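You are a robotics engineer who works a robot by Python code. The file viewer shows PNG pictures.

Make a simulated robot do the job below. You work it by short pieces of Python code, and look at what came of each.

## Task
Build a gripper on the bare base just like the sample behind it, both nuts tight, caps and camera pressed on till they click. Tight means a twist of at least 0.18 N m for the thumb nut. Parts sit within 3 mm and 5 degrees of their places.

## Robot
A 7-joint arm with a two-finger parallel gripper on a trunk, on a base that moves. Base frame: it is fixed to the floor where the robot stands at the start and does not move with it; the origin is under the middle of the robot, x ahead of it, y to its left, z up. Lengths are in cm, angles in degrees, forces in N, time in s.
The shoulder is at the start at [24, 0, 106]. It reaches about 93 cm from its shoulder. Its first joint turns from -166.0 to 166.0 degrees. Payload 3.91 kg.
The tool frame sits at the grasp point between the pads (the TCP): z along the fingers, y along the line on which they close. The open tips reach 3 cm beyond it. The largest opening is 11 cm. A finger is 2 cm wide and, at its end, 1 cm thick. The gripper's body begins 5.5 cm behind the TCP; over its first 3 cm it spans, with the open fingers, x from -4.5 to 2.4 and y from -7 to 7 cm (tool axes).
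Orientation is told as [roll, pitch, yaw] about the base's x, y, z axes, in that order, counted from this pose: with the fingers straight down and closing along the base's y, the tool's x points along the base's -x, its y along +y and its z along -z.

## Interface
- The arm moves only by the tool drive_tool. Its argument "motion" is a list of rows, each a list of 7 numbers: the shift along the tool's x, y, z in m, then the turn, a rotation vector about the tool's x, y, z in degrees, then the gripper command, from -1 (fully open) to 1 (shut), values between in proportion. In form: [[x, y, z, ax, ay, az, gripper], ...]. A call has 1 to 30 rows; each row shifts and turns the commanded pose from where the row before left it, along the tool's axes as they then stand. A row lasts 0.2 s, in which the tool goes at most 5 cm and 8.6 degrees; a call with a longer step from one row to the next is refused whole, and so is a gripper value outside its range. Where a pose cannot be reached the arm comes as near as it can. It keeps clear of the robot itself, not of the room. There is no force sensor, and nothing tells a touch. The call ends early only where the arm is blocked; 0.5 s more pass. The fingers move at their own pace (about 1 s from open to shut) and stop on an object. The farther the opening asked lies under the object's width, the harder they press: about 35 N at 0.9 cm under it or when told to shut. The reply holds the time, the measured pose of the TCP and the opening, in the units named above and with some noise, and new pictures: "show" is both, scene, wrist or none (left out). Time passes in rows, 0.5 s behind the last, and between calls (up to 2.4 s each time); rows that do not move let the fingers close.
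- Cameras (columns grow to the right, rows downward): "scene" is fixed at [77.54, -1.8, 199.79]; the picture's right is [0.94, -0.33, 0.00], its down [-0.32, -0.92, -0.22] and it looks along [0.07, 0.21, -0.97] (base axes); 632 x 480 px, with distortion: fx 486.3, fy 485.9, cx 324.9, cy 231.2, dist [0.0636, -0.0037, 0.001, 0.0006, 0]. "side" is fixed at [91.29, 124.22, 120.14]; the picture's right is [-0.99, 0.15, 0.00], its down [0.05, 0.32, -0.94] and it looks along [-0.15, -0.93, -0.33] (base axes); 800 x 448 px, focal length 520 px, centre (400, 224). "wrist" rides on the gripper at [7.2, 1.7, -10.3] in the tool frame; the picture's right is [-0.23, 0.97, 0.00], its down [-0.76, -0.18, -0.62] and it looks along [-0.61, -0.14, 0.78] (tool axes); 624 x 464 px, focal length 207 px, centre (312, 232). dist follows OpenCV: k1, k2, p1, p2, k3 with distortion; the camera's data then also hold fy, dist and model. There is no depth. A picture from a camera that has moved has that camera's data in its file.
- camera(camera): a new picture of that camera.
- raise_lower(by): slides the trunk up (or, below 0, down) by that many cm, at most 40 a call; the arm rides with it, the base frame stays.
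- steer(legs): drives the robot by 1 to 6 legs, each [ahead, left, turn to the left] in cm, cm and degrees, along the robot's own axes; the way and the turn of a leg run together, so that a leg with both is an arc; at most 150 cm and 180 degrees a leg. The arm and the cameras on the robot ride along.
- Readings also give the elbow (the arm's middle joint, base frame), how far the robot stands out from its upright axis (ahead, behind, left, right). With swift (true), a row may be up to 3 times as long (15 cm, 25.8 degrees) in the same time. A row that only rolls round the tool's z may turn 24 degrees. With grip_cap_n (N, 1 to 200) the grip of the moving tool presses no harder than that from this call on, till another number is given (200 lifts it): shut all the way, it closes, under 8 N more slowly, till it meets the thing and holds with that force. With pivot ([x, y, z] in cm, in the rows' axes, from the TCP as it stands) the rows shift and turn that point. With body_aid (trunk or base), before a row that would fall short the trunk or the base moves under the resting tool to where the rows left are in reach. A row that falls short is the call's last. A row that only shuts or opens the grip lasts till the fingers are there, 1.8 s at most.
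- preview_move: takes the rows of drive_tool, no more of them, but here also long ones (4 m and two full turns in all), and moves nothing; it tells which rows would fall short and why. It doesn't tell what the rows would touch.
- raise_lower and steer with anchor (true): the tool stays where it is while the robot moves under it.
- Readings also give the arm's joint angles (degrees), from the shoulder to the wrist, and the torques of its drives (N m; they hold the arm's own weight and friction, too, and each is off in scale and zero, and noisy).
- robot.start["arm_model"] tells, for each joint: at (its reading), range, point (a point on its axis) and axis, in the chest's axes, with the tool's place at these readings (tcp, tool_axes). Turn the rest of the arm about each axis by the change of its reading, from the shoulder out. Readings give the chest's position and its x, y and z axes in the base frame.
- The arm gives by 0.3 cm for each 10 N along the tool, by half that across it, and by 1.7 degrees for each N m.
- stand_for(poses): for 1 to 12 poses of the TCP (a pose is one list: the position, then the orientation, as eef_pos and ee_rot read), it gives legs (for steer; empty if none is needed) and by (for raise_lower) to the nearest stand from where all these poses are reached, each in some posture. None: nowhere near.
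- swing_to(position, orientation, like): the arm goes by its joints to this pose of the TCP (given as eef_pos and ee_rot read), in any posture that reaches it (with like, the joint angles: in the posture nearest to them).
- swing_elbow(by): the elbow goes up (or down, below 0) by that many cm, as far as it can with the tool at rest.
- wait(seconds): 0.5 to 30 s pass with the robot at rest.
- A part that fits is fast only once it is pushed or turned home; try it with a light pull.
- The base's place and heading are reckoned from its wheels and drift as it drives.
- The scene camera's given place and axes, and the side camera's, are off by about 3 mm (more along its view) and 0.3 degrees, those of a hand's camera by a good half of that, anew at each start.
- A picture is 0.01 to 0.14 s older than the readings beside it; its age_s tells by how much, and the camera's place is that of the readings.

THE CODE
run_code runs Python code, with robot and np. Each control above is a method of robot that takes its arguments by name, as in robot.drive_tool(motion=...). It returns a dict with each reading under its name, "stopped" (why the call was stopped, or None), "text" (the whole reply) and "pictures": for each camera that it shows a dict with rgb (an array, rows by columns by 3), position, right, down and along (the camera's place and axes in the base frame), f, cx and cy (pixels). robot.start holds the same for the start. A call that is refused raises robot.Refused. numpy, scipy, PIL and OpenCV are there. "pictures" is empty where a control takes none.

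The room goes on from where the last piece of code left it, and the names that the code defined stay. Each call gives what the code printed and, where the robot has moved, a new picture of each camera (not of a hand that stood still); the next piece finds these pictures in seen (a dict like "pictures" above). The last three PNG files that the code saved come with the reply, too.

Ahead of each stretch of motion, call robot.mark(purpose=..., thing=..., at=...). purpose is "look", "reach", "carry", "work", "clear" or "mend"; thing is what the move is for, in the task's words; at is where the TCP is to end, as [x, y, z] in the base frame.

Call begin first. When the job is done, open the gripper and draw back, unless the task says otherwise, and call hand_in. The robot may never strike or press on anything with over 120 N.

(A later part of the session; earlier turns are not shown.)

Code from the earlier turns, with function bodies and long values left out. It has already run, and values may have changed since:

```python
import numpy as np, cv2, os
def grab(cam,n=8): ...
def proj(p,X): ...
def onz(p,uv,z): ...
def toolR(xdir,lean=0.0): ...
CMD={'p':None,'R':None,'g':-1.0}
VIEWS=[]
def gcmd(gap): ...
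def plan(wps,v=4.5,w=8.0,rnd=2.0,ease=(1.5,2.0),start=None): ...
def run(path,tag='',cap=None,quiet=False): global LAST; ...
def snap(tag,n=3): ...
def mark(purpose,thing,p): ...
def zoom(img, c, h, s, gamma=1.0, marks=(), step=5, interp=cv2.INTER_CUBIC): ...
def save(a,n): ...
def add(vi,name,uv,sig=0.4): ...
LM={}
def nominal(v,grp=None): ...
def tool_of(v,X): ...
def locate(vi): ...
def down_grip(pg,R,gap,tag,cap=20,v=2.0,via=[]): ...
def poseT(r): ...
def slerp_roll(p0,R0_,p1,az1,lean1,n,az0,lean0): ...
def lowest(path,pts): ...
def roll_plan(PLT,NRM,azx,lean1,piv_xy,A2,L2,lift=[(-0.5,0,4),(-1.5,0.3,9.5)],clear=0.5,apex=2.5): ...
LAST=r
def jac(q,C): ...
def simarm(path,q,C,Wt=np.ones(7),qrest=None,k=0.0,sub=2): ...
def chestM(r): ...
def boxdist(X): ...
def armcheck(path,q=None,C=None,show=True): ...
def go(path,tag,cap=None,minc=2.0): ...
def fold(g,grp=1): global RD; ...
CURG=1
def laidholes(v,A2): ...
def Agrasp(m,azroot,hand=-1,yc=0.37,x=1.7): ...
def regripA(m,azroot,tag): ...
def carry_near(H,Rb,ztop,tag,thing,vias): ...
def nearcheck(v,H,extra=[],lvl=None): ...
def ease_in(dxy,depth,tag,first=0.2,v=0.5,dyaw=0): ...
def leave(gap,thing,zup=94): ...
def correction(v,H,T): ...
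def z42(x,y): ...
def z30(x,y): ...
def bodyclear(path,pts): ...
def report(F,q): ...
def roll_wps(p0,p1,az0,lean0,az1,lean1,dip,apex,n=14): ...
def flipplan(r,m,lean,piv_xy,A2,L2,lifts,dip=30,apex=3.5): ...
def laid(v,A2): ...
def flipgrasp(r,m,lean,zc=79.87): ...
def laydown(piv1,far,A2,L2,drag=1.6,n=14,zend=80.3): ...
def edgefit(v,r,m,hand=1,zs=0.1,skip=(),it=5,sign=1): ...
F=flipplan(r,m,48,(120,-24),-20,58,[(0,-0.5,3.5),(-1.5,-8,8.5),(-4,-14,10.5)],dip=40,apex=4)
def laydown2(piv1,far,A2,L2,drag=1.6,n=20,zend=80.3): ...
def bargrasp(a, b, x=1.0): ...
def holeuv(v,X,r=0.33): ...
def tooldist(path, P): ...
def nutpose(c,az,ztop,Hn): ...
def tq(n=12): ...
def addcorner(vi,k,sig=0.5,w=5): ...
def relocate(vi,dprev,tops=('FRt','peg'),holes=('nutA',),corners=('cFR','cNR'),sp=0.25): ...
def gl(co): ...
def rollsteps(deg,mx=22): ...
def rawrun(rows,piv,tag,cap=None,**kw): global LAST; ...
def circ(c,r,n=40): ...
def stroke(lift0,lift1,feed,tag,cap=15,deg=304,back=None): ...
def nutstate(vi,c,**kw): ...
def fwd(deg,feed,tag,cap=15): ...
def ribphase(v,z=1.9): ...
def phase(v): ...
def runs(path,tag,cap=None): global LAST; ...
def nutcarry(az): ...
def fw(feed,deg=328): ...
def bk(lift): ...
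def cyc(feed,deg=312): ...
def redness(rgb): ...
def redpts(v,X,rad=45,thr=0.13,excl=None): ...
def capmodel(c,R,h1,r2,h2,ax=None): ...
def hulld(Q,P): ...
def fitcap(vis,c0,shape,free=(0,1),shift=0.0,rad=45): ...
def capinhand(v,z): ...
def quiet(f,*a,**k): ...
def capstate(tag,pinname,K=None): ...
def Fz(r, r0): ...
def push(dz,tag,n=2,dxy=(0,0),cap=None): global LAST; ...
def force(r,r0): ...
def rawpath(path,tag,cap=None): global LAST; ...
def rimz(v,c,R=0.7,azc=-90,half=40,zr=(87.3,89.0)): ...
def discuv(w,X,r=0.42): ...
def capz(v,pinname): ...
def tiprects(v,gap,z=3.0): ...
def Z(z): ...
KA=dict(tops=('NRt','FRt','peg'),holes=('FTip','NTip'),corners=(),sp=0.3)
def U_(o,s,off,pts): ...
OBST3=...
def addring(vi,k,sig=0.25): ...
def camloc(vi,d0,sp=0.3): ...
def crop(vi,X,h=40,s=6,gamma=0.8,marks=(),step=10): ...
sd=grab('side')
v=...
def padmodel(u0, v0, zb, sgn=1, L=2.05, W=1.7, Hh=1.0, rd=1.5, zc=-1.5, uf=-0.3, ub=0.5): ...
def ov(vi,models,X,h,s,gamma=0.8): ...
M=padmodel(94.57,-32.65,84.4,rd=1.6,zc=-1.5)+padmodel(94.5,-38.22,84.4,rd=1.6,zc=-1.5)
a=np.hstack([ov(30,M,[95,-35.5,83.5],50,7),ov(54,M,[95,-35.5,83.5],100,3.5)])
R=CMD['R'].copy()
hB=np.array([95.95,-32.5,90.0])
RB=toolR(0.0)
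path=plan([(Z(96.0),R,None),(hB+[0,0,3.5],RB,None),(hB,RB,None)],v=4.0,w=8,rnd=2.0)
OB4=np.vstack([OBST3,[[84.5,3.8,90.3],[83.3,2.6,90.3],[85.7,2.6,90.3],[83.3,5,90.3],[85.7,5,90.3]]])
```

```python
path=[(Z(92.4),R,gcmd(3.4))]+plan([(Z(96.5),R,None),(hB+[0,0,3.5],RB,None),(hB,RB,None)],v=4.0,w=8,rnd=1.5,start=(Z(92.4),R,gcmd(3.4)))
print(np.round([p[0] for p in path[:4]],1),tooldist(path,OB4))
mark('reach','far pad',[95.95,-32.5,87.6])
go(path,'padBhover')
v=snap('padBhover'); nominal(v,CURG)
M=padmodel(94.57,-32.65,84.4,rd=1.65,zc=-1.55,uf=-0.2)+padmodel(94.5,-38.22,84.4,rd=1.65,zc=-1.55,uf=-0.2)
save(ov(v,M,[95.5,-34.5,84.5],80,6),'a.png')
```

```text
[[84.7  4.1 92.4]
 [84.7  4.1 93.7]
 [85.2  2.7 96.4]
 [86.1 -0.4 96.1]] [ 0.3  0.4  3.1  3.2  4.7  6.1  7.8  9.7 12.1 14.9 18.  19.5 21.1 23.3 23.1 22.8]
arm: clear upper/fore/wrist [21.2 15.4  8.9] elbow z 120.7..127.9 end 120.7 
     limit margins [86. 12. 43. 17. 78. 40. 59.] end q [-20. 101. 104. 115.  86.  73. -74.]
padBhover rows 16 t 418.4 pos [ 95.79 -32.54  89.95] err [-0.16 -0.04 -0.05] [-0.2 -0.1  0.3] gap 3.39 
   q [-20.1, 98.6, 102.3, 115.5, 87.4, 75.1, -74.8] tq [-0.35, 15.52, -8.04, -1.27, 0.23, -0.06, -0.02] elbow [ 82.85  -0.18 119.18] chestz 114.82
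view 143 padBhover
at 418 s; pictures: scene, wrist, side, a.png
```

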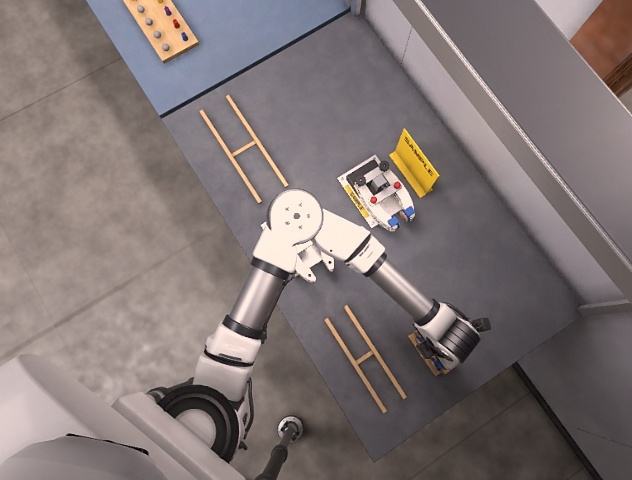

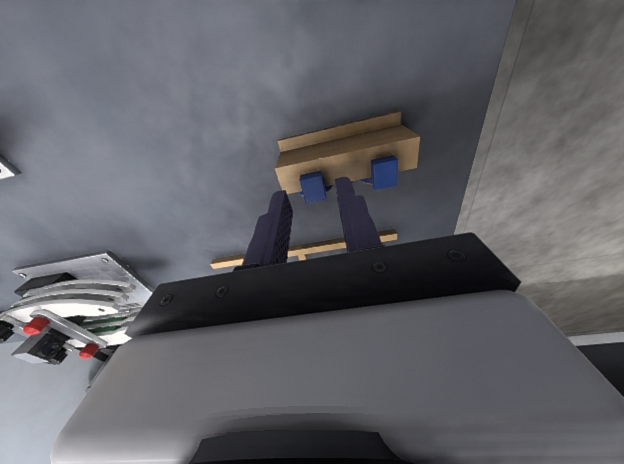

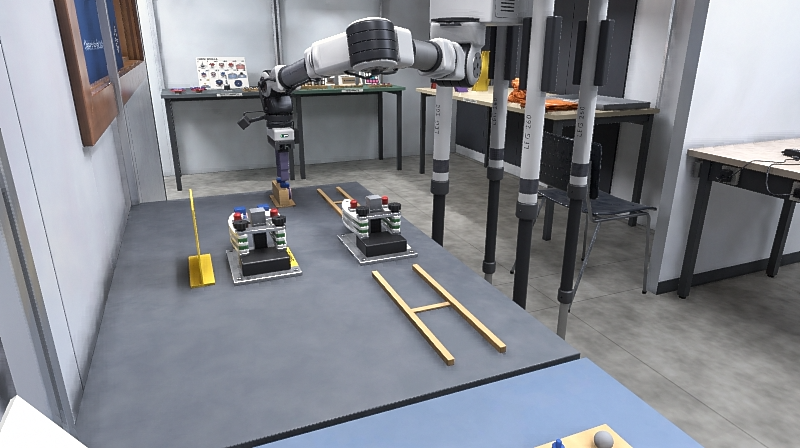

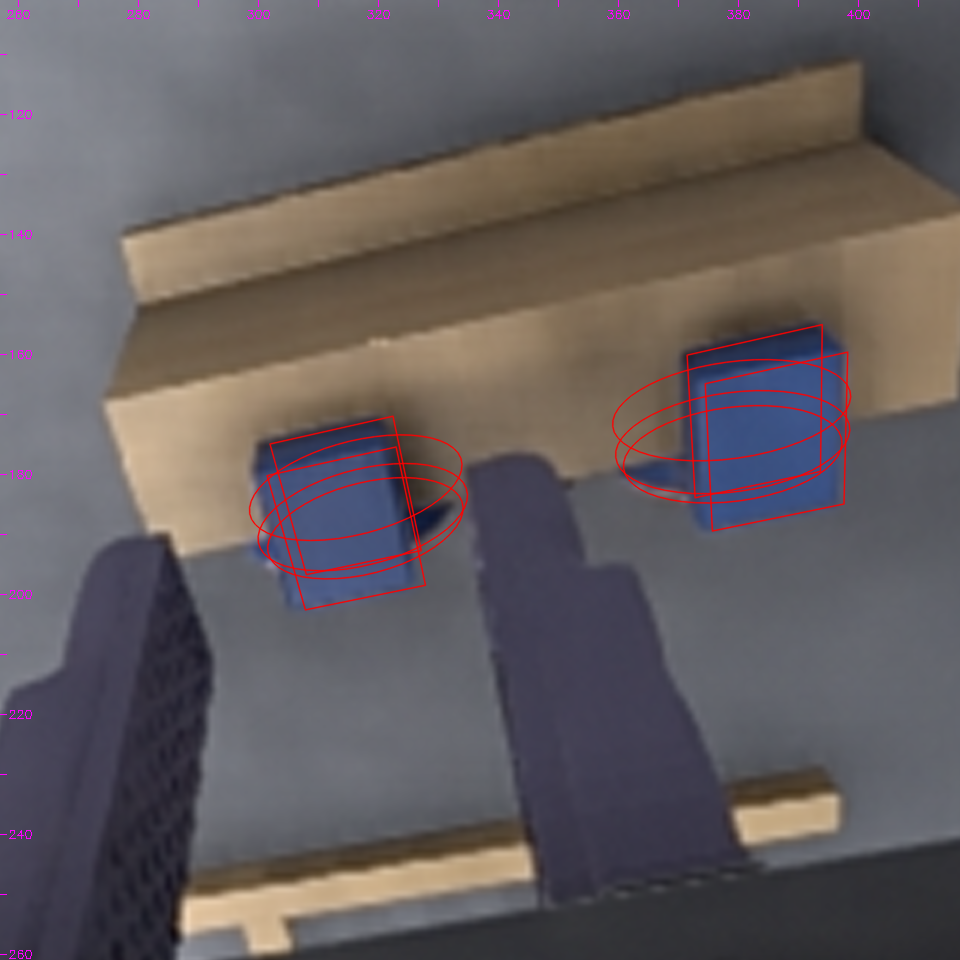

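```python
pgB=np.array([95.95,-32.53,87.62])
v=down_grip(pgB,RB,3.4,'padBgrip',cap=25)
M=padmodel(94.57,-32.53,84.4,rd=1.65,zc=-1.55,uf=-0.2)+padmodel(94.5,-38.16,84.4,rd=1.65,zc=-1.55,uf=-0.2)
v=VIEWS[-1]
save(np.hstack([ov(v,M[:2]+M[5:7],[95.5,-34.5,84.5],70,6),ov(v,[],[95.9,-32.5,84.9],35,12,0.6)]),'a.png')
```

```text
padBgrip rows 5 t 421.7 pos [ 95.83 -32.77  87.65] err [-0.12 -0.24  0.03] [-0.3  0.2  0.3] gap 1.73 
   q [-19.3, 96.8, 104.7, 114.5, 89.7, 73.6, -74.9] tq [-0.4, 15.82, -8.3, -1.14, 0.26, -0.09, -0.07] elbow [ 83.24  -0.37 117.97] chestz 114.82
view 144 padBgrip
at 422 s; pictures: scene, wrist, side, a.png
```

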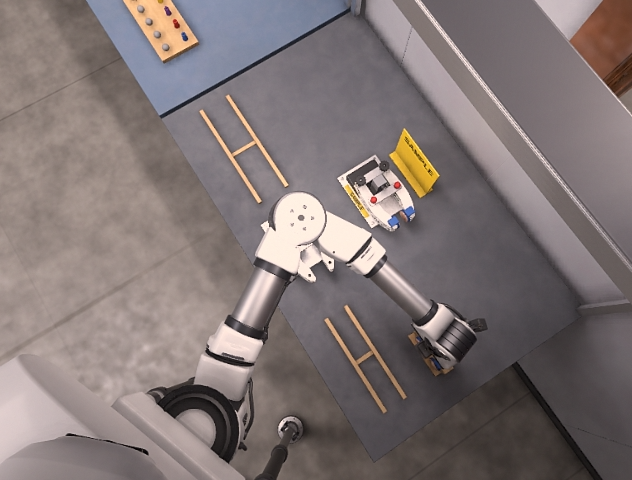

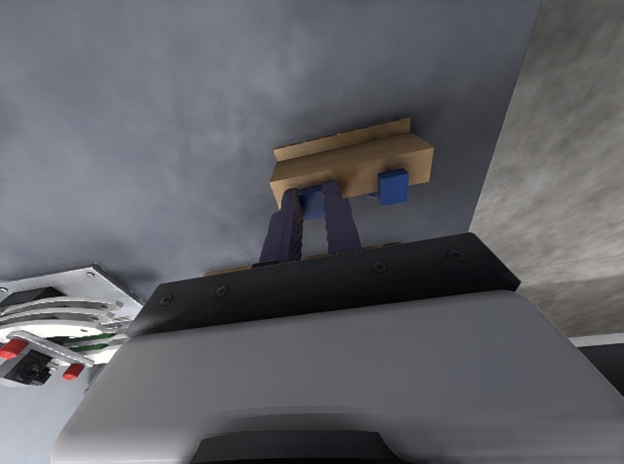

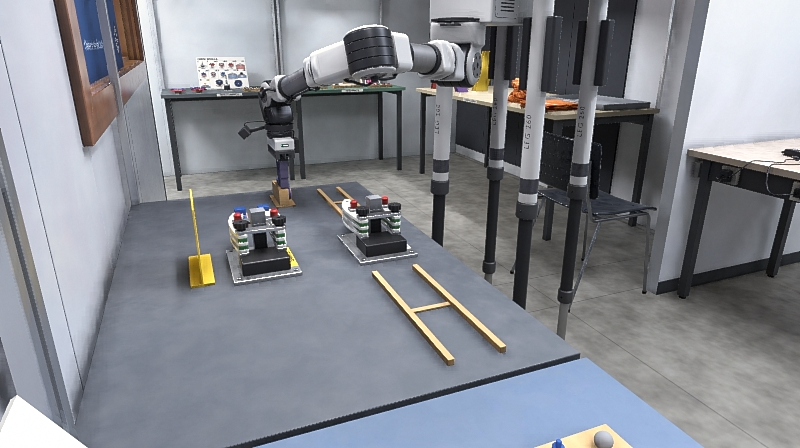

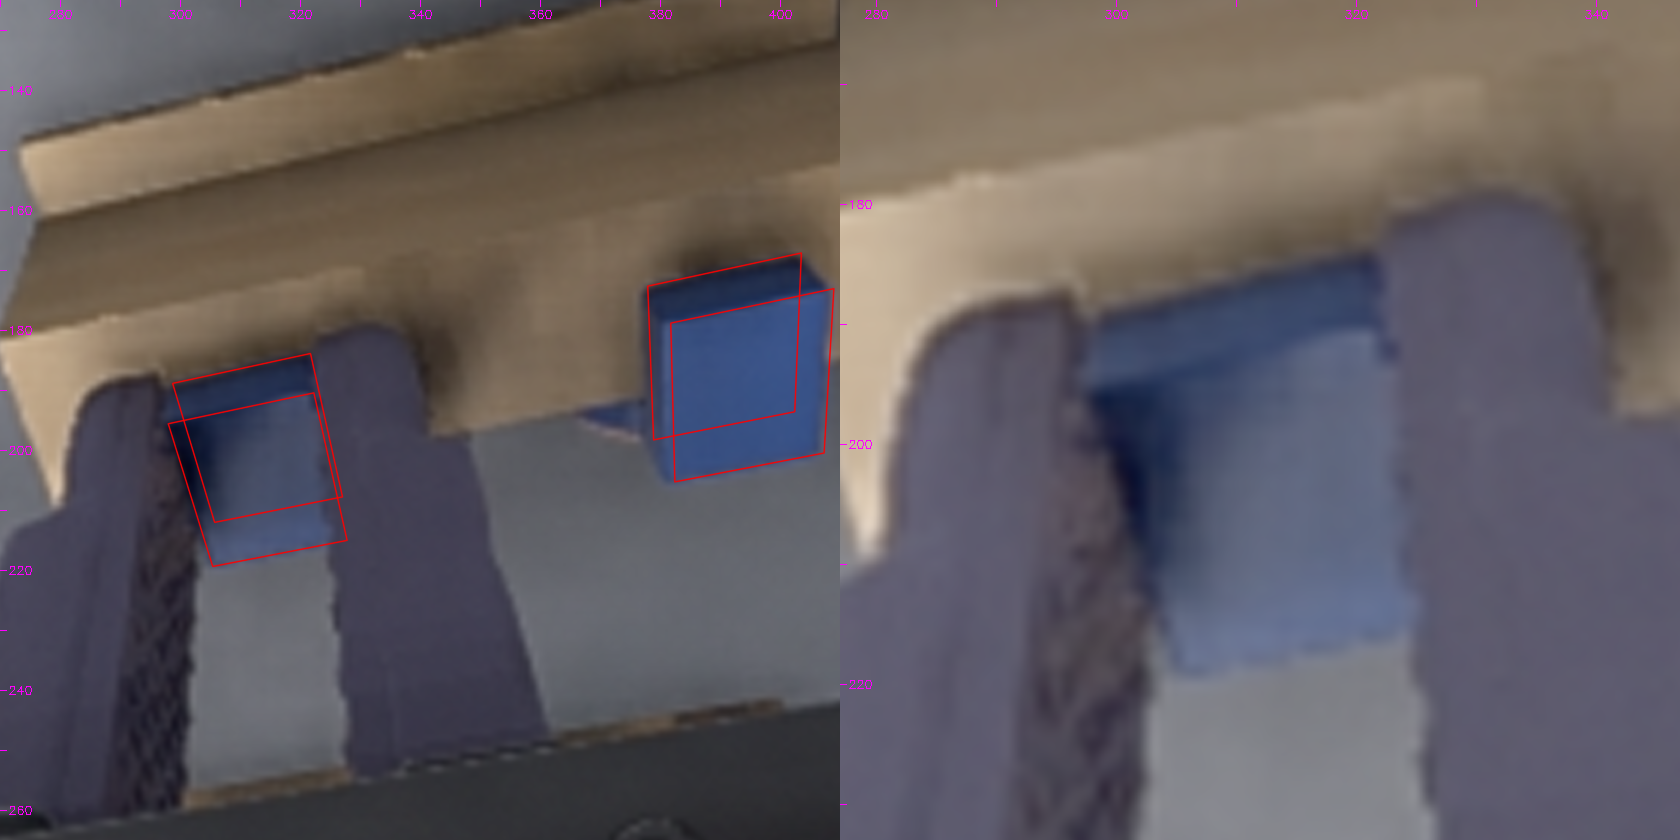

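```python
mark('carry','far pad',[87.3,-5.6,90.6])
path=plan([(pgB+[0,0,4.2],RB,None)],v=1.6)
print(len(path))
go(path,'padBlift')
v=snap('padBlift',5); nominal(v,CURG)
save(np.hstack([ov(v,M[5:7],[95.5,-34.5,84.5],70,6),ov(v,[],[95.9,-32.5,86.4],35,12,0.6)]),'a.png')
```

```text
5
arm: clear upper/fore/wrist [19.64 16.09  9.59] elbow z 118.5..120.5 end 120.5 
     limit margins [143.  24.  43.  32.  75.  39.  98.] end q [-21. 100. 100. 115.  85.  76. -74.]
padBlift rows 5 t 423.0 pos [ 95.98 -32.51  91.87] err [0.03 0.02 0.05] [-0.3  0.2  0.3] gap 1.73 
   q [-20.5, 100.0, 100.3, 115.4, 85.0, 76.3, -74.0] tq [-0.03, 15.5, -8.14, -1.67, 0.02, 0.0, -0.03] elbow [ 82.56  -0.05 120.42] chestz 114.82
view 145 padBlift
at 423 s; pictures: scene, wrist, side, a.png
```

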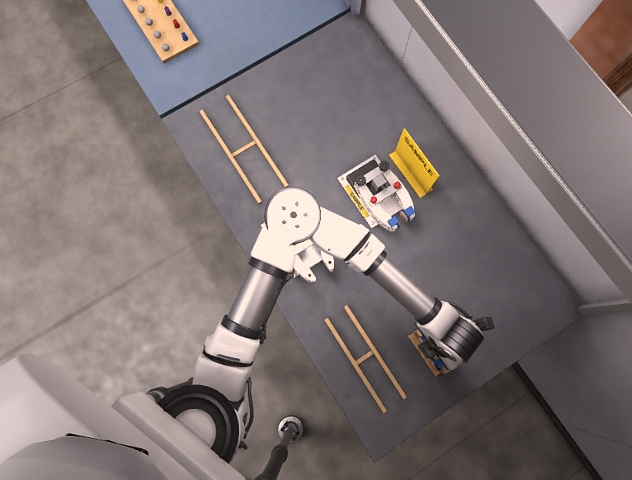

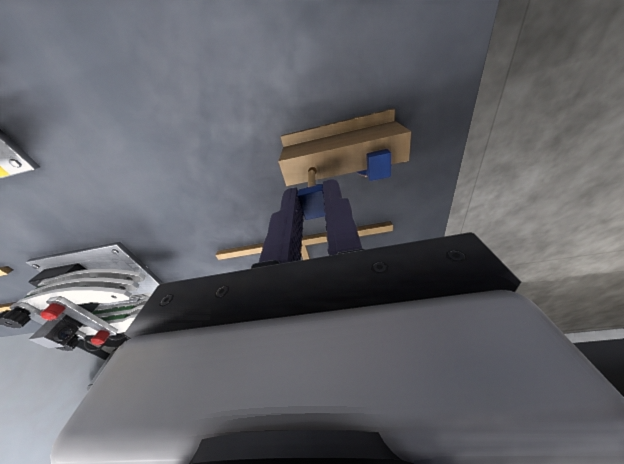

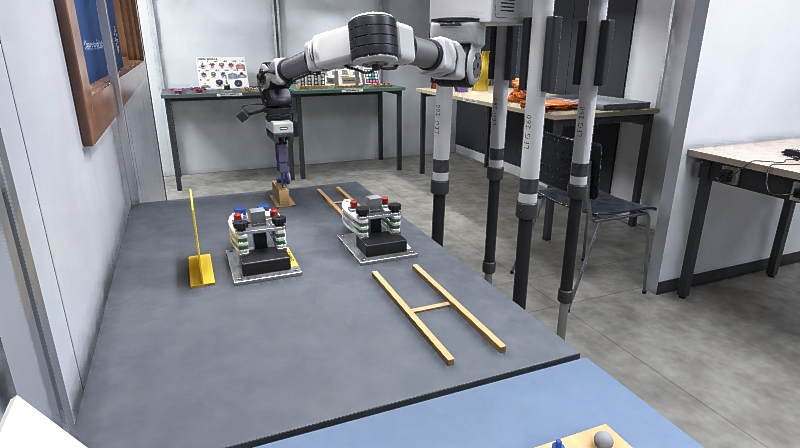

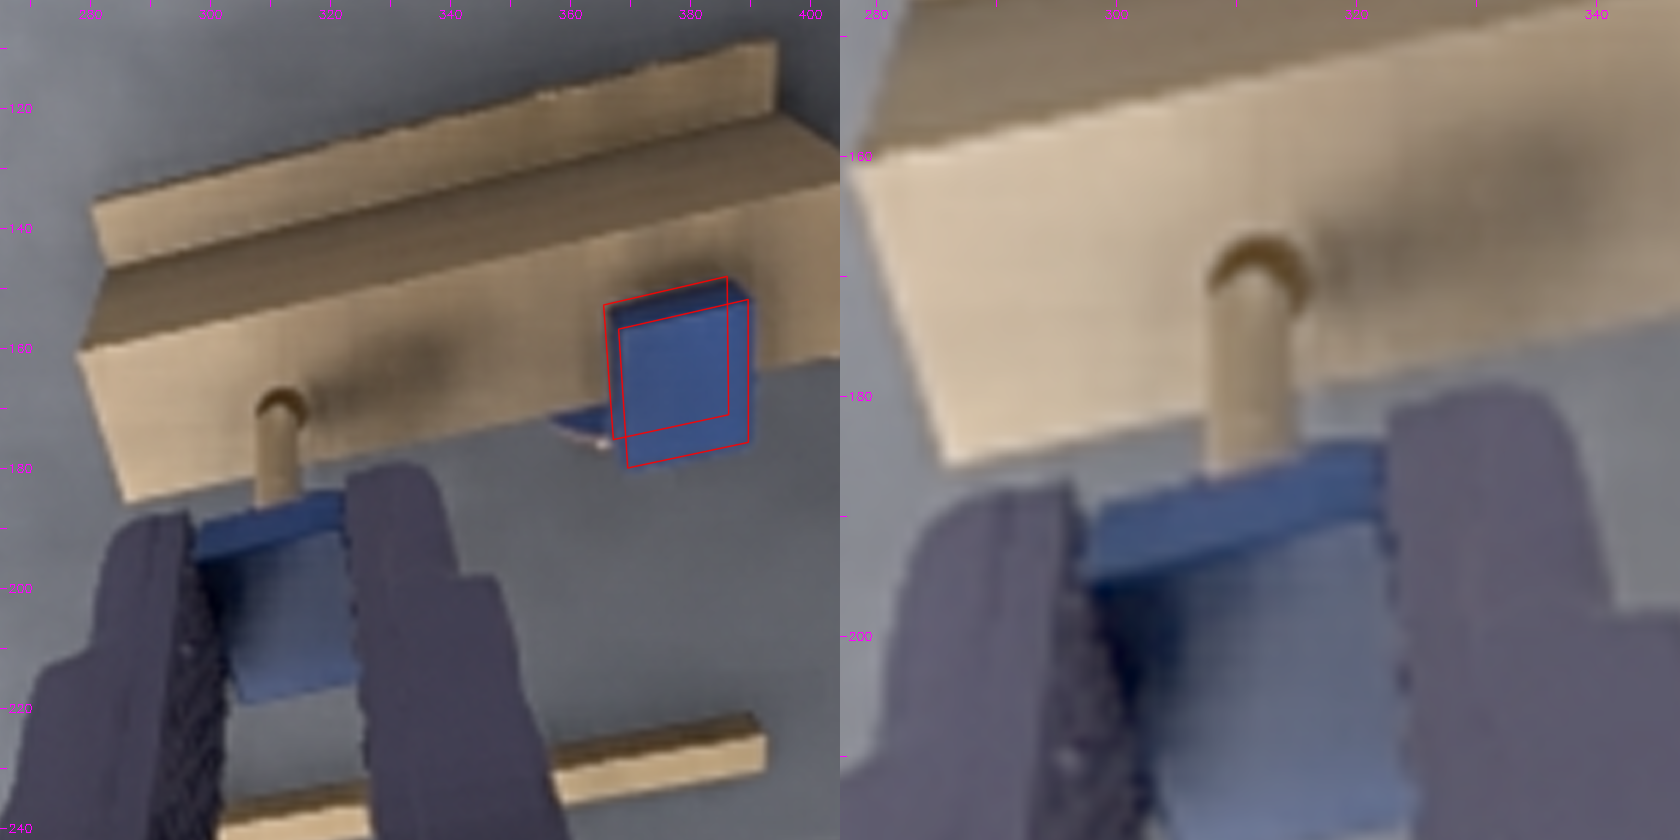

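```python
v=VIEWS[145]
hole=onz(v,(311.9,170.7),84.4); print('hole',hole,'tool',tool_of(v,hole), 'pose',v['pose'][0])
def pinmodel(v,x,y,z0,z1,r=0.3,ax=(0,0)):
    p,Rr=v['pose']; out=[]
    t=np.linspace(0,2*np.pi,40)
    for z in [z0,(z0+z1)/2,z1]:
        P=np.c_[x+ax[0]*(z-z0)+r*np.cos(t),y+ax[1]*(z-z0)+r*np.sin(t),z+0*t]
        out.append(p+P@Rr.T)
    return out
ht=tool_of(v,hole)
save(np.hstack([ov(v,[],[95.9,-32.5,86.0],18,24,0.8),ov(v,[circ(hole,0.38)]+pinmodel(v,ht[0],ht[1],3.2,7.1),[95.9,-32.5,86.0],18,24,0.8)]),'a.png')
sd=grab('side')
save(zoom(sd['rgb'],(283,185),(25,25),16,0.8,(),10),'b.png')
```

```text
hole [[ 96.06 -32.53  84.4 ]] tool [[0.11 0.   7.42]] pose [ 95.95 -32.53  91.82]
Traceback (most recent call last):
  File "code204", line 11, in <module>
    save(np.hstack([ov(v,[],[95.9,-32.5,86.0],18,24,0.8),ov(v,[circ(hole,0.38)]+pinmodel(v,ht[0],ht[1],3.2,7.1),[95.9,-32.5,86.0],18,24,0.8)]),'a.png')
                                                                                                 ~~^^^
IndexError: index 1 is out of bounds for axis 0 with size 1
at 423 s; pictures: none, as the robot has not moved
```

```python
hole=hole[0]; ht=tool_of(v,hole)
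save(np.hstack([ov(v,[],[95.9,-32.5,86.0],18,24,0.8),ov(v,[circ(hole,0.38)]+pinmodel(v,ht[0],ht[1],3.2,7.1),[95.9,-32.5,86.0],18,24,0.8)]),'a.png')
sd=grab('side')
save(zoom(sd['rgb'],(283,185),(25,25),16,0.8,(),10),'b.png')
```

```text
at 423 s; pictures: a.png, b.png
```

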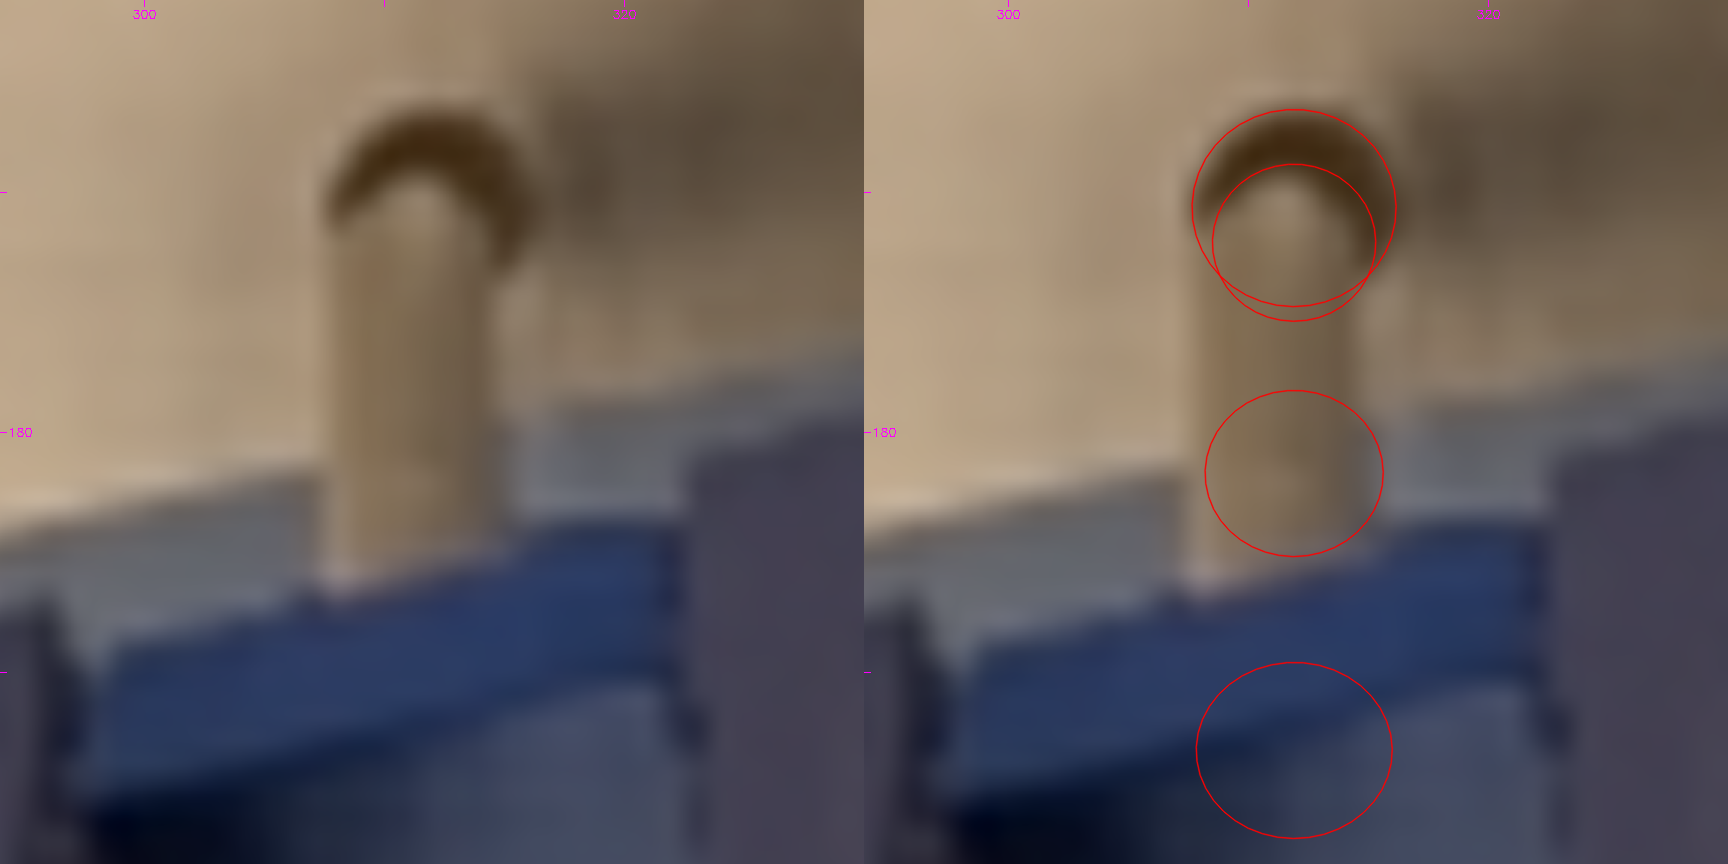

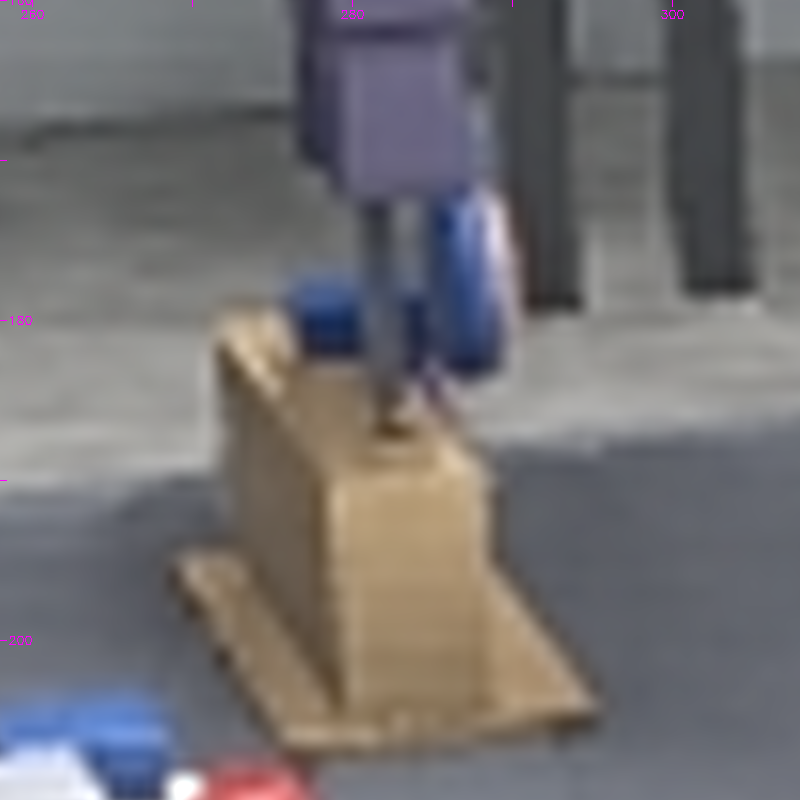

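```python
RF=toolR(-0.6)
hF=np.array([87.27,-5.60,95.65])
path=plan([(pgB+[0,0,8.0],RB,None),(hF+[0,0,1.8],RF,None),(hF,RF,None)],v=3.6,rnd=1.5)
print(np.round([p[0] for p in path],1),tooldist(path,OB4))
go(path,'padBover')
v=snap('padBover',5); nominal(v,CURG)
FT=np.array([87.23,-5.83,87.28])
save(np.hstack([ov(v,[],[86,-5,87.3],70,6,1.0),ov(v,[circ(FT,0.34)]+pinmodel(v,0.11,-0.05,3.2,7.2),FT,21,20,1.0)]),'a.png')
print(KA)
```

```text
[[ 95.9 -32.5  93. ]
 [ 95.5 -31.2  95.7]
 [ 94.4 -27.8  95.9]
 [ 93.4 -24.5  96.2]
 [ 92.3 -21.1  96.4]
 [ 91.2 -17.8  96.6]
 [ 90.1 -14.5  96.8]
 [ 89.  -11.1  97.1]
 [ 88.   -7.8  97.3]
 [ 87.3  -5.6  96.5]
 [ 87.3  -5.6  95.7]] [23.8 23.9 21.6 19.6 18.1 16.  13.1 10.5  8.5  6.4  5.8]
arm: clear upper/fore/wrist [21.47 18.65 12.15] elbow z 121.1..123.6 end 122.6 
     limit margins [96. 20. 48. 17. 80. 35. 99.] end q [-68. 103.  94. 130.  82.  79. -40.]
padBover rows 11 t 425.6 pos [86.95 -5.84 95.6 ] err [-0.32 -0.24 -0.05] [-0.6   0.01  0.2 ] gap 1.73 
   q [-68.6, 102.0, 93.6, 130.4, 82.7, 79.3, -40.7] tq [-0.04, 13.82, -7.18, -2.12, 0.16, -0.11, -0.09] elbow [ 57.84  14.8  121.92] chestz 114.82
view 146 padBover
{'tops': ('NRt', 'FRt', 'peg'), 'holes': ('FTip', 'NTip'), 'corners': (), 'sp': 0.3}
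at 426 s; pictures: scene, wrist, side, a.png
```

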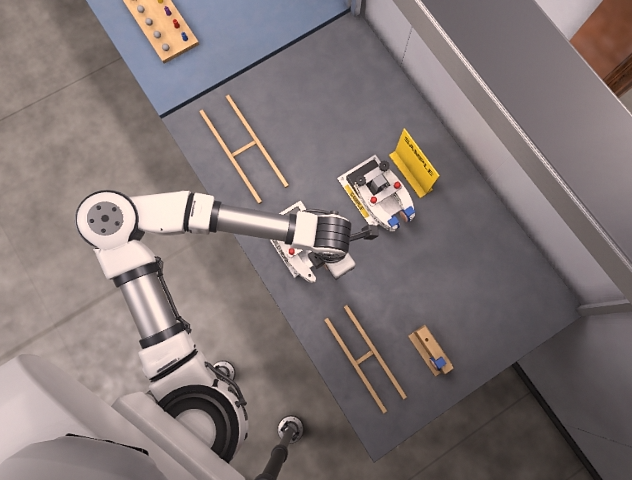

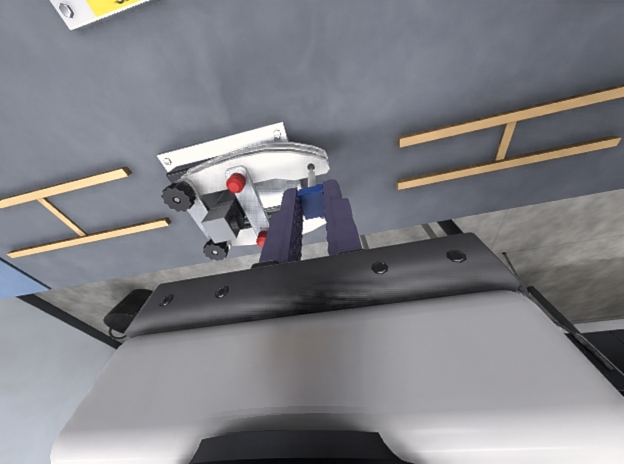

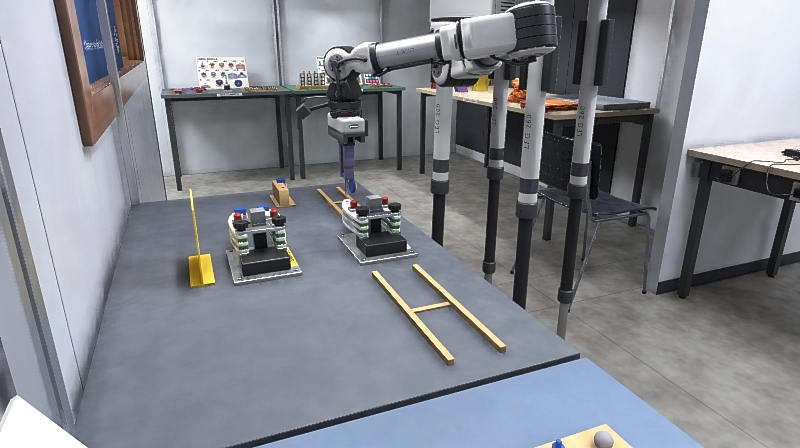

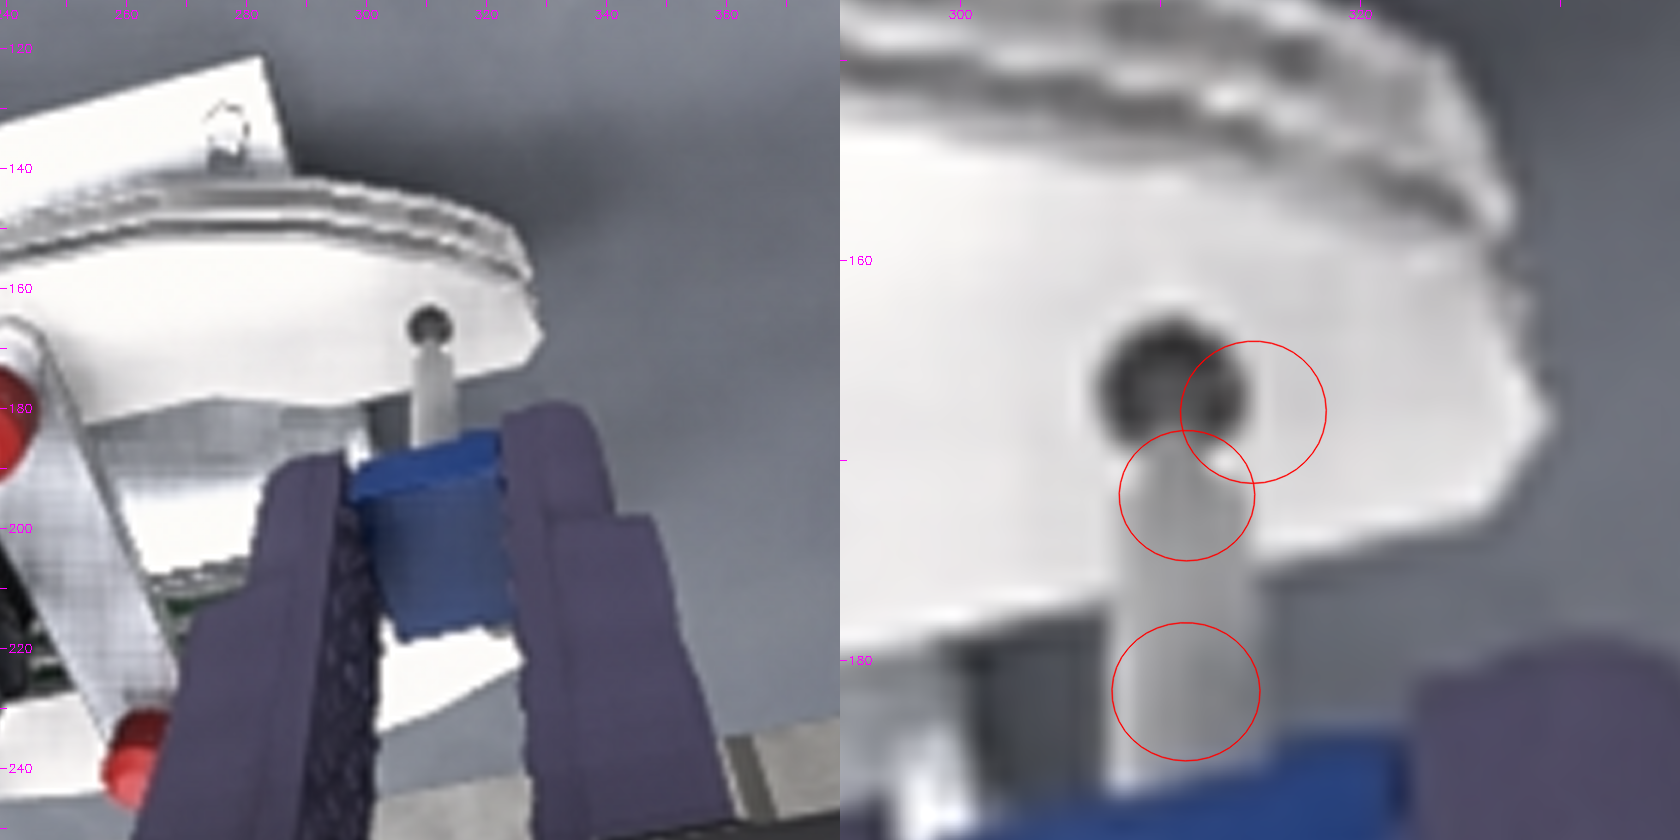

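```python
v=VIEWS[146]; nominal(v,CURG)
for z in [87.28,87.48]:
    X=onz(v,(310.6,166.6),z)[0]; print(z,X,tool_of(v,X))
print(VIEWS[142].get('d'), [ (i,VIEWS[i]['tag'],np.round(VIEWS[i]['d'],2)) for i in range(80,143) if 'd' in VIEWS[i] and abs(VIEWS[i]['cmd'][1][0,0])>0.9])
pts={k:proj(v,LM[k])[0] for k in ['FRt','NRt','capF','cFR','cFF']}
print(pts)
ims=[crop(v,LM[k],14,14,1.0,[pts[k][None]],5) for k in pts]
save(np.hstack(ims[:4]),'a.png'); save(ims[4],'b.png')
```

```text
87.28 [87.41 -5.49 87.28] [ 0.14 -0.11  8.37]
87.48 [87.49 -5.51 87.48] [ 0.22 -0.09  8.17]
[-0.23 -0.28 -0.53 -0.06  0.05  0.11] [(82, 'screw1', array([-0.39, -0.11,  0.17, -0.03, -0.06,  0.4 ])), (83, 'screw2', array([-0.26, -0.08, -0.1 ,  0.02,  0.01,  0.59])), (85, 'screw4', array([-0.3 , -0.11, -0.12,  0.08,  0.05,  0.55])), (87, 'screw6', array([-0.4 , -0.11, -0.18,  0.  , -0.04,  0.35])), (89, 'screw8', array([-0.31, -0.1 , -0.15, -0.02,  0.07,  0.54])), (125, 'capAover', array([-0.15, -0.25, -0.14, -0.1 , -0.03,  0.23])), (126, 'capApress', array([-0.11, -0.29,  0.68, -0.13, -0.11,  0.26])), (127, 'capAtop', array([-0.16, -0.23,  2.01, -0.02, -0.16,  0.21])), (128, 'capAready', array([-0.15, -0.25, -0.2 , -0.17, -0.01,  0.15])), (129, 'capAtug', array([-0.13, -0.27, -0.31, -0.16, -0.  ,  0.16])), (130, 'capArest', array([-0.15, -0.28, -0.23, -0.18, -0.02,  0.17])), (131, 'capApress2', array([-0.12, -0.29,  0.67, -0.12, -0.06,  0.17])), (132, 'capAneutral', array([-0.12, -0.29, -0.23, -0.15, -0.03,  0.15])), (133, 'capApull2', array([-0.12, -0.29, -0.37, -0.16, -0.05,  0.13])), (134, 'capAopen', array([-0.23, -0.21, -0.26, -0.19, -0.04,  0.16]))]
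{'FRt': array([182.43, 199.73]), 'NRt': array([219.4 , 251.16]), 'capF': array([238.25, 186.92]), 'cFR': array([161.38, 156.29]), 'cFF': array([285.11, 122.92])}
at 426 s; pictures: a.png, b.png
```

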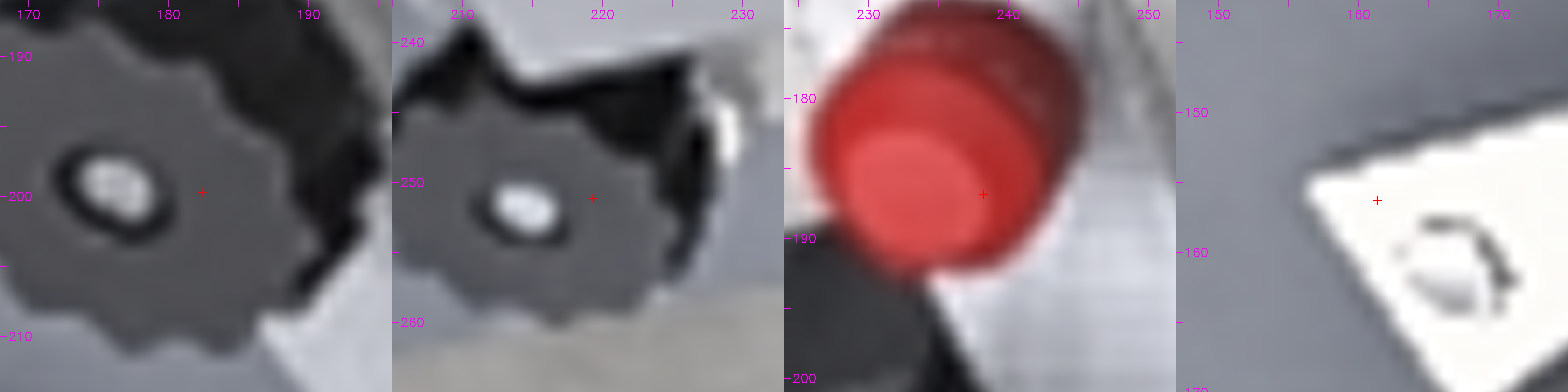

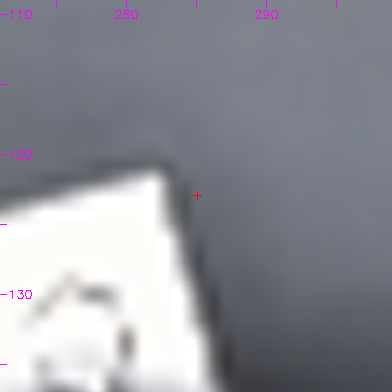

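```python
vi=146
LM['FTipT']=np.array([87.23,-5.83,87.28])
add(vi,'FRt',(176.2,199.4),0.3); add(vi,'NRt',(214.4,251.8),0.3); add(vi,'capF',(233.2,187.0),0.5)
add(vi,'cFR',(156.0,155.1),0.5); add(vi,'cFF',(282.6,120.9),0.5)
VIEWS[vi]['sp']=0.3
locate(vi)
v=VIEWS[vi]; print(v['pose'])
X=onz(v,(310.6,166.6),87.28)[0]; print(X,tool_of(v,X))
# plate's inner tip edge
for uv in [(294,179.7),(300,178.8),(307,177.4),(316,175.4),(325,173.2)]: print(onz(v,uv,87.28)[0])
```

```text
locate 146 [-0.26 -0.22 -0.39  0.01  0.04  0.27] res {'FRt': [-0.1, -0.0], 'NRt': [0.3, 0.1], 'capF': [-0.0, -0.5], 'cFR': [0.1, -0.2], 'cFF': [-0.4, 0.5]}
(array([87.01, -5.82, 95.26]), array([[ 1.  , -0.01, -0.  ],
       [-0.01, -1.  ,  0.  ],
       [-0.  , -0.  , -1.  ]]))
[87.3  -5.74 87.28] [ 0.29 -0.08  7.98]
[86.44 -3.91 87.28]
[86.39 -4.49 87.28]
[86.37 -5.16 87.28]
[86.36 -6.03 87.28]
[86.38 -6.89 87.28]
at 426 s; pictures: none, as the robot has not moved
```

```python
REF=dict(LAST)
mark('carry','far pad',[87.39,-5.56,90.7])
v=ease_in(np.array([0.12,0.04]),1.3,'padBin',first=0.15,v=0.5)
print('F',force(LAST,REF))
v=VIEWS[-1]
save(np.hstack([ov(v,[],[86,-5,87.3],70,6,1.0),ov(v,[],FT,21,20,1.0)]),'a.png')
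```

```text
padBin rows 5 t 426.8 pos [87.34 -5.76 94.39] err [-0.05 -0.2   0.04] [-0.5  0.   0.2] gap 1.73 
   q [-68.0, 101.2, 95.4, 129.9, 84.5, 78.4, -40.9] tq [-0.37, 13.21, -7.43, -1.55, 0.06, -0.03, -0.02] elbow [ 58.19  14.64 121.46] chestz 114.82
view 147 padBin
F [-1.14 -0.7   0.57]
at 427 s; pictures: scene, wrist, side, a.png
```

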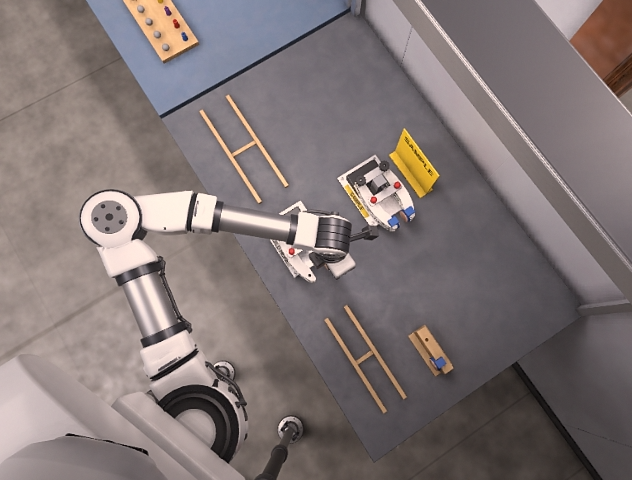

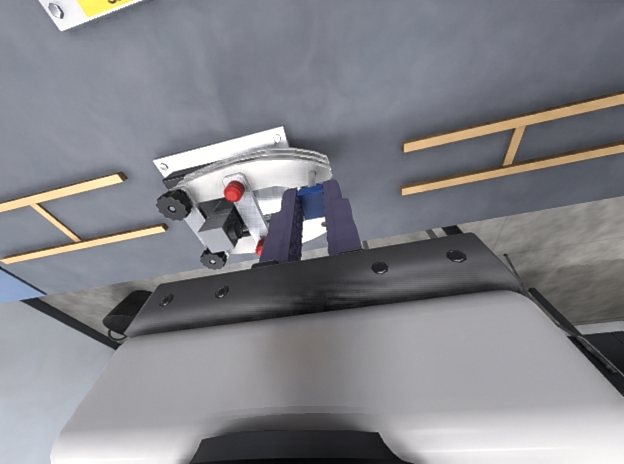

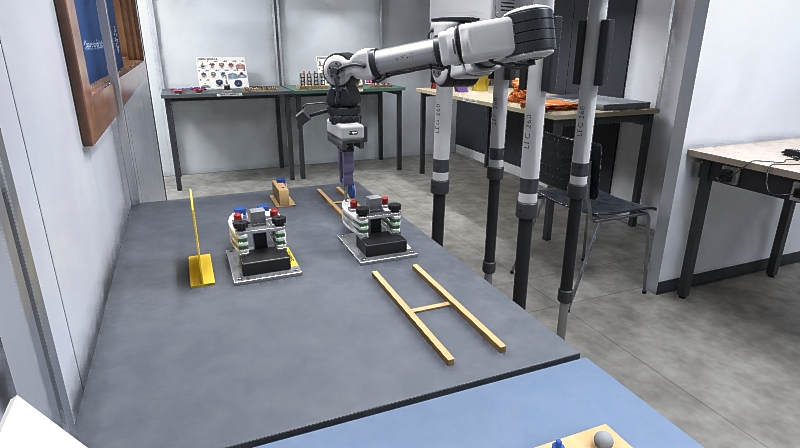

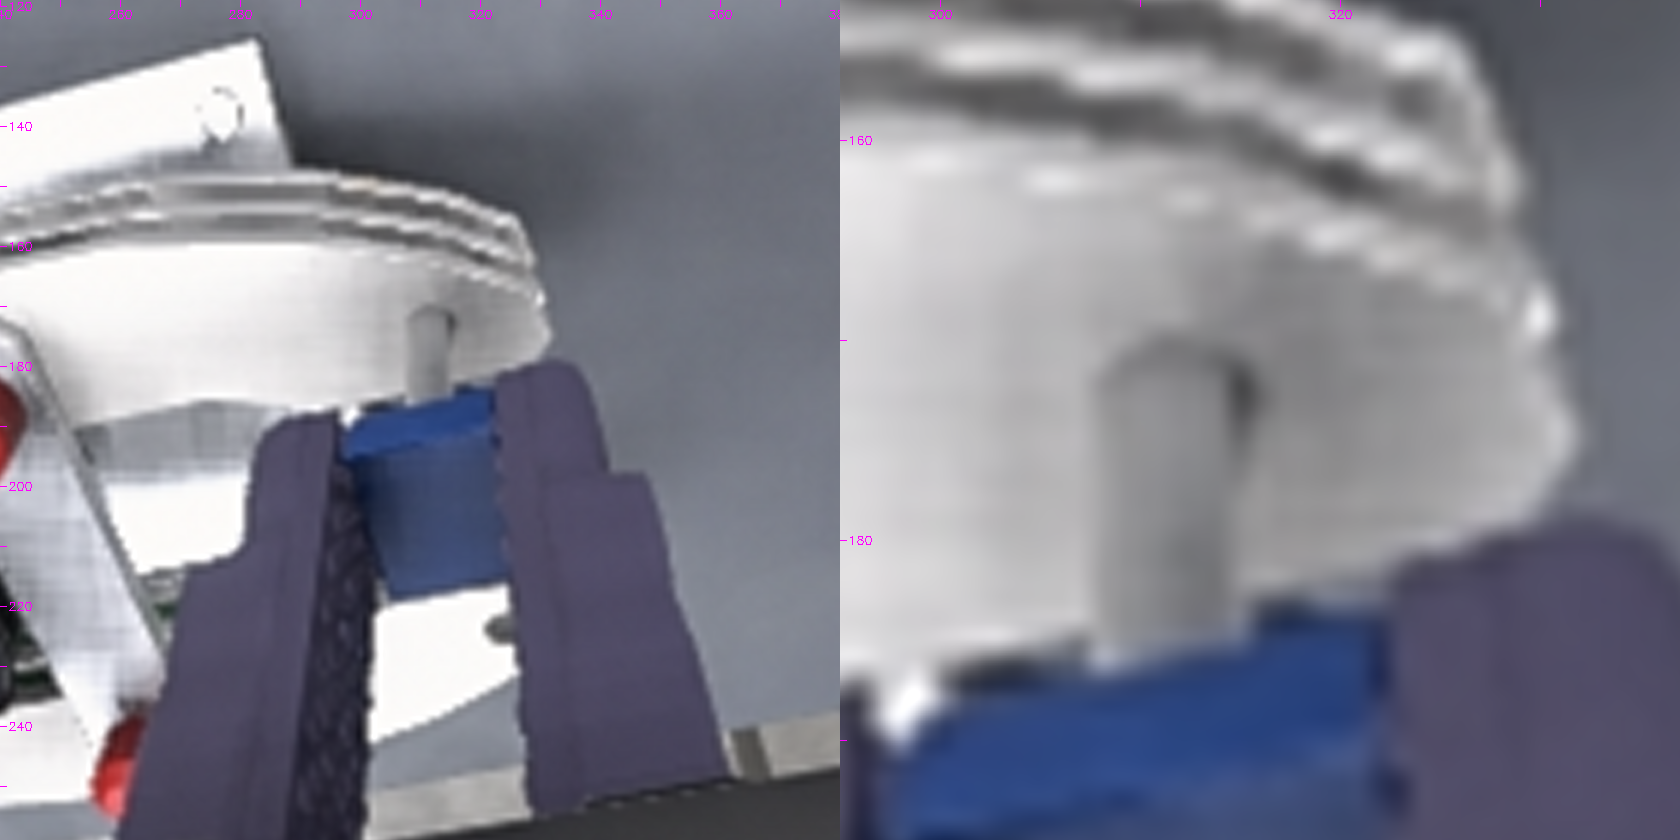

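```python
v=ease_in(np.array([0.0,-0.03]),1.6,'padBin2',first=0.2,v=0.6)
F=force(LAST,REF); print('F',F)
if abs(F[2])<6 and np.hypot(F[0],F[1])<8:
    v=ease_in(np.array([0.0,0.0]),1.6,'padBin3',first=0.2,v=0.6)
    F=force(LAST,REF); print('F',F)
v=VIEWS[-1]
save(np.hstack([ov(v,[],[86,-5,87.3],70,6,1.0),ov(v,[],FT,28,15,1.0)]),'a.png'); print(CMD['p'])
```

```text
padBin2 rows 5 t 428.1 pos [87.26 -5.67 94.19] err [-0.13 -0.08  1.44] [-0.1 -0.1  0.3] gap 1.75 
   q [-67.7, 101.0, 96.0, 129.9, 85.1, 78.3, -41.1] tq [0.99, 7.93, 3.23, -1.84, 0.85, -1.12, 0.0] elbow [ 58.41  14.78 121.41] chestz 114.96
STOPPED time: 428.1
eef_pos: [85.97, 15.25, 94.19]
ee_rot: [0.1, 0.1, -166.3]
finger_gap: 1.75
joint angles: [-67.7, 101.0, 96.0, 129.9, 85.1, 78.3, -41.1]
joint torques: [0.99, 7.93, 3.23, -1.84, 0.85, -1.12, 0.0]
elbow: [53.1, 28.47, 121.41]
joints allow a turn about the tool's z of: [210.0, -130.0]
trunk travel left (down, up): [-66.4, 1.8]
robot x, y, heading: [36.41, -20.22, 33.7]
stands out: [69.5, 34.0, 38.6, 34.0]
chest position: [48.21, -12.65, 114.96]
chest axes: [[0.8318, 0.5551, 0.0029], [-0.5551, 0.8318, -0.0001], [-0.0024, -0.0015, 1.0]]
Traceback (most recent call last):
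  File "code210", line 1, in <module>
    v=ease_in(np.array([0.0,-0.03]),1.6,'padBin2',first=0.2,v=0.6)
  File "code64", line 6, in ease_in
    run(path,tag); return nominal(snap(tag),CURG)
    ~~~^^^^^^^^^^
  File "code12", line 69, in run
    print('STOPPED',r['text']); raise RuntimeError('stopped')
                                ^^^^^^^^^^^^^^^^^^^^^^^^^^^^^
RuntimeError: stopped
at 428 s; pictures: scene, wrist, side
```

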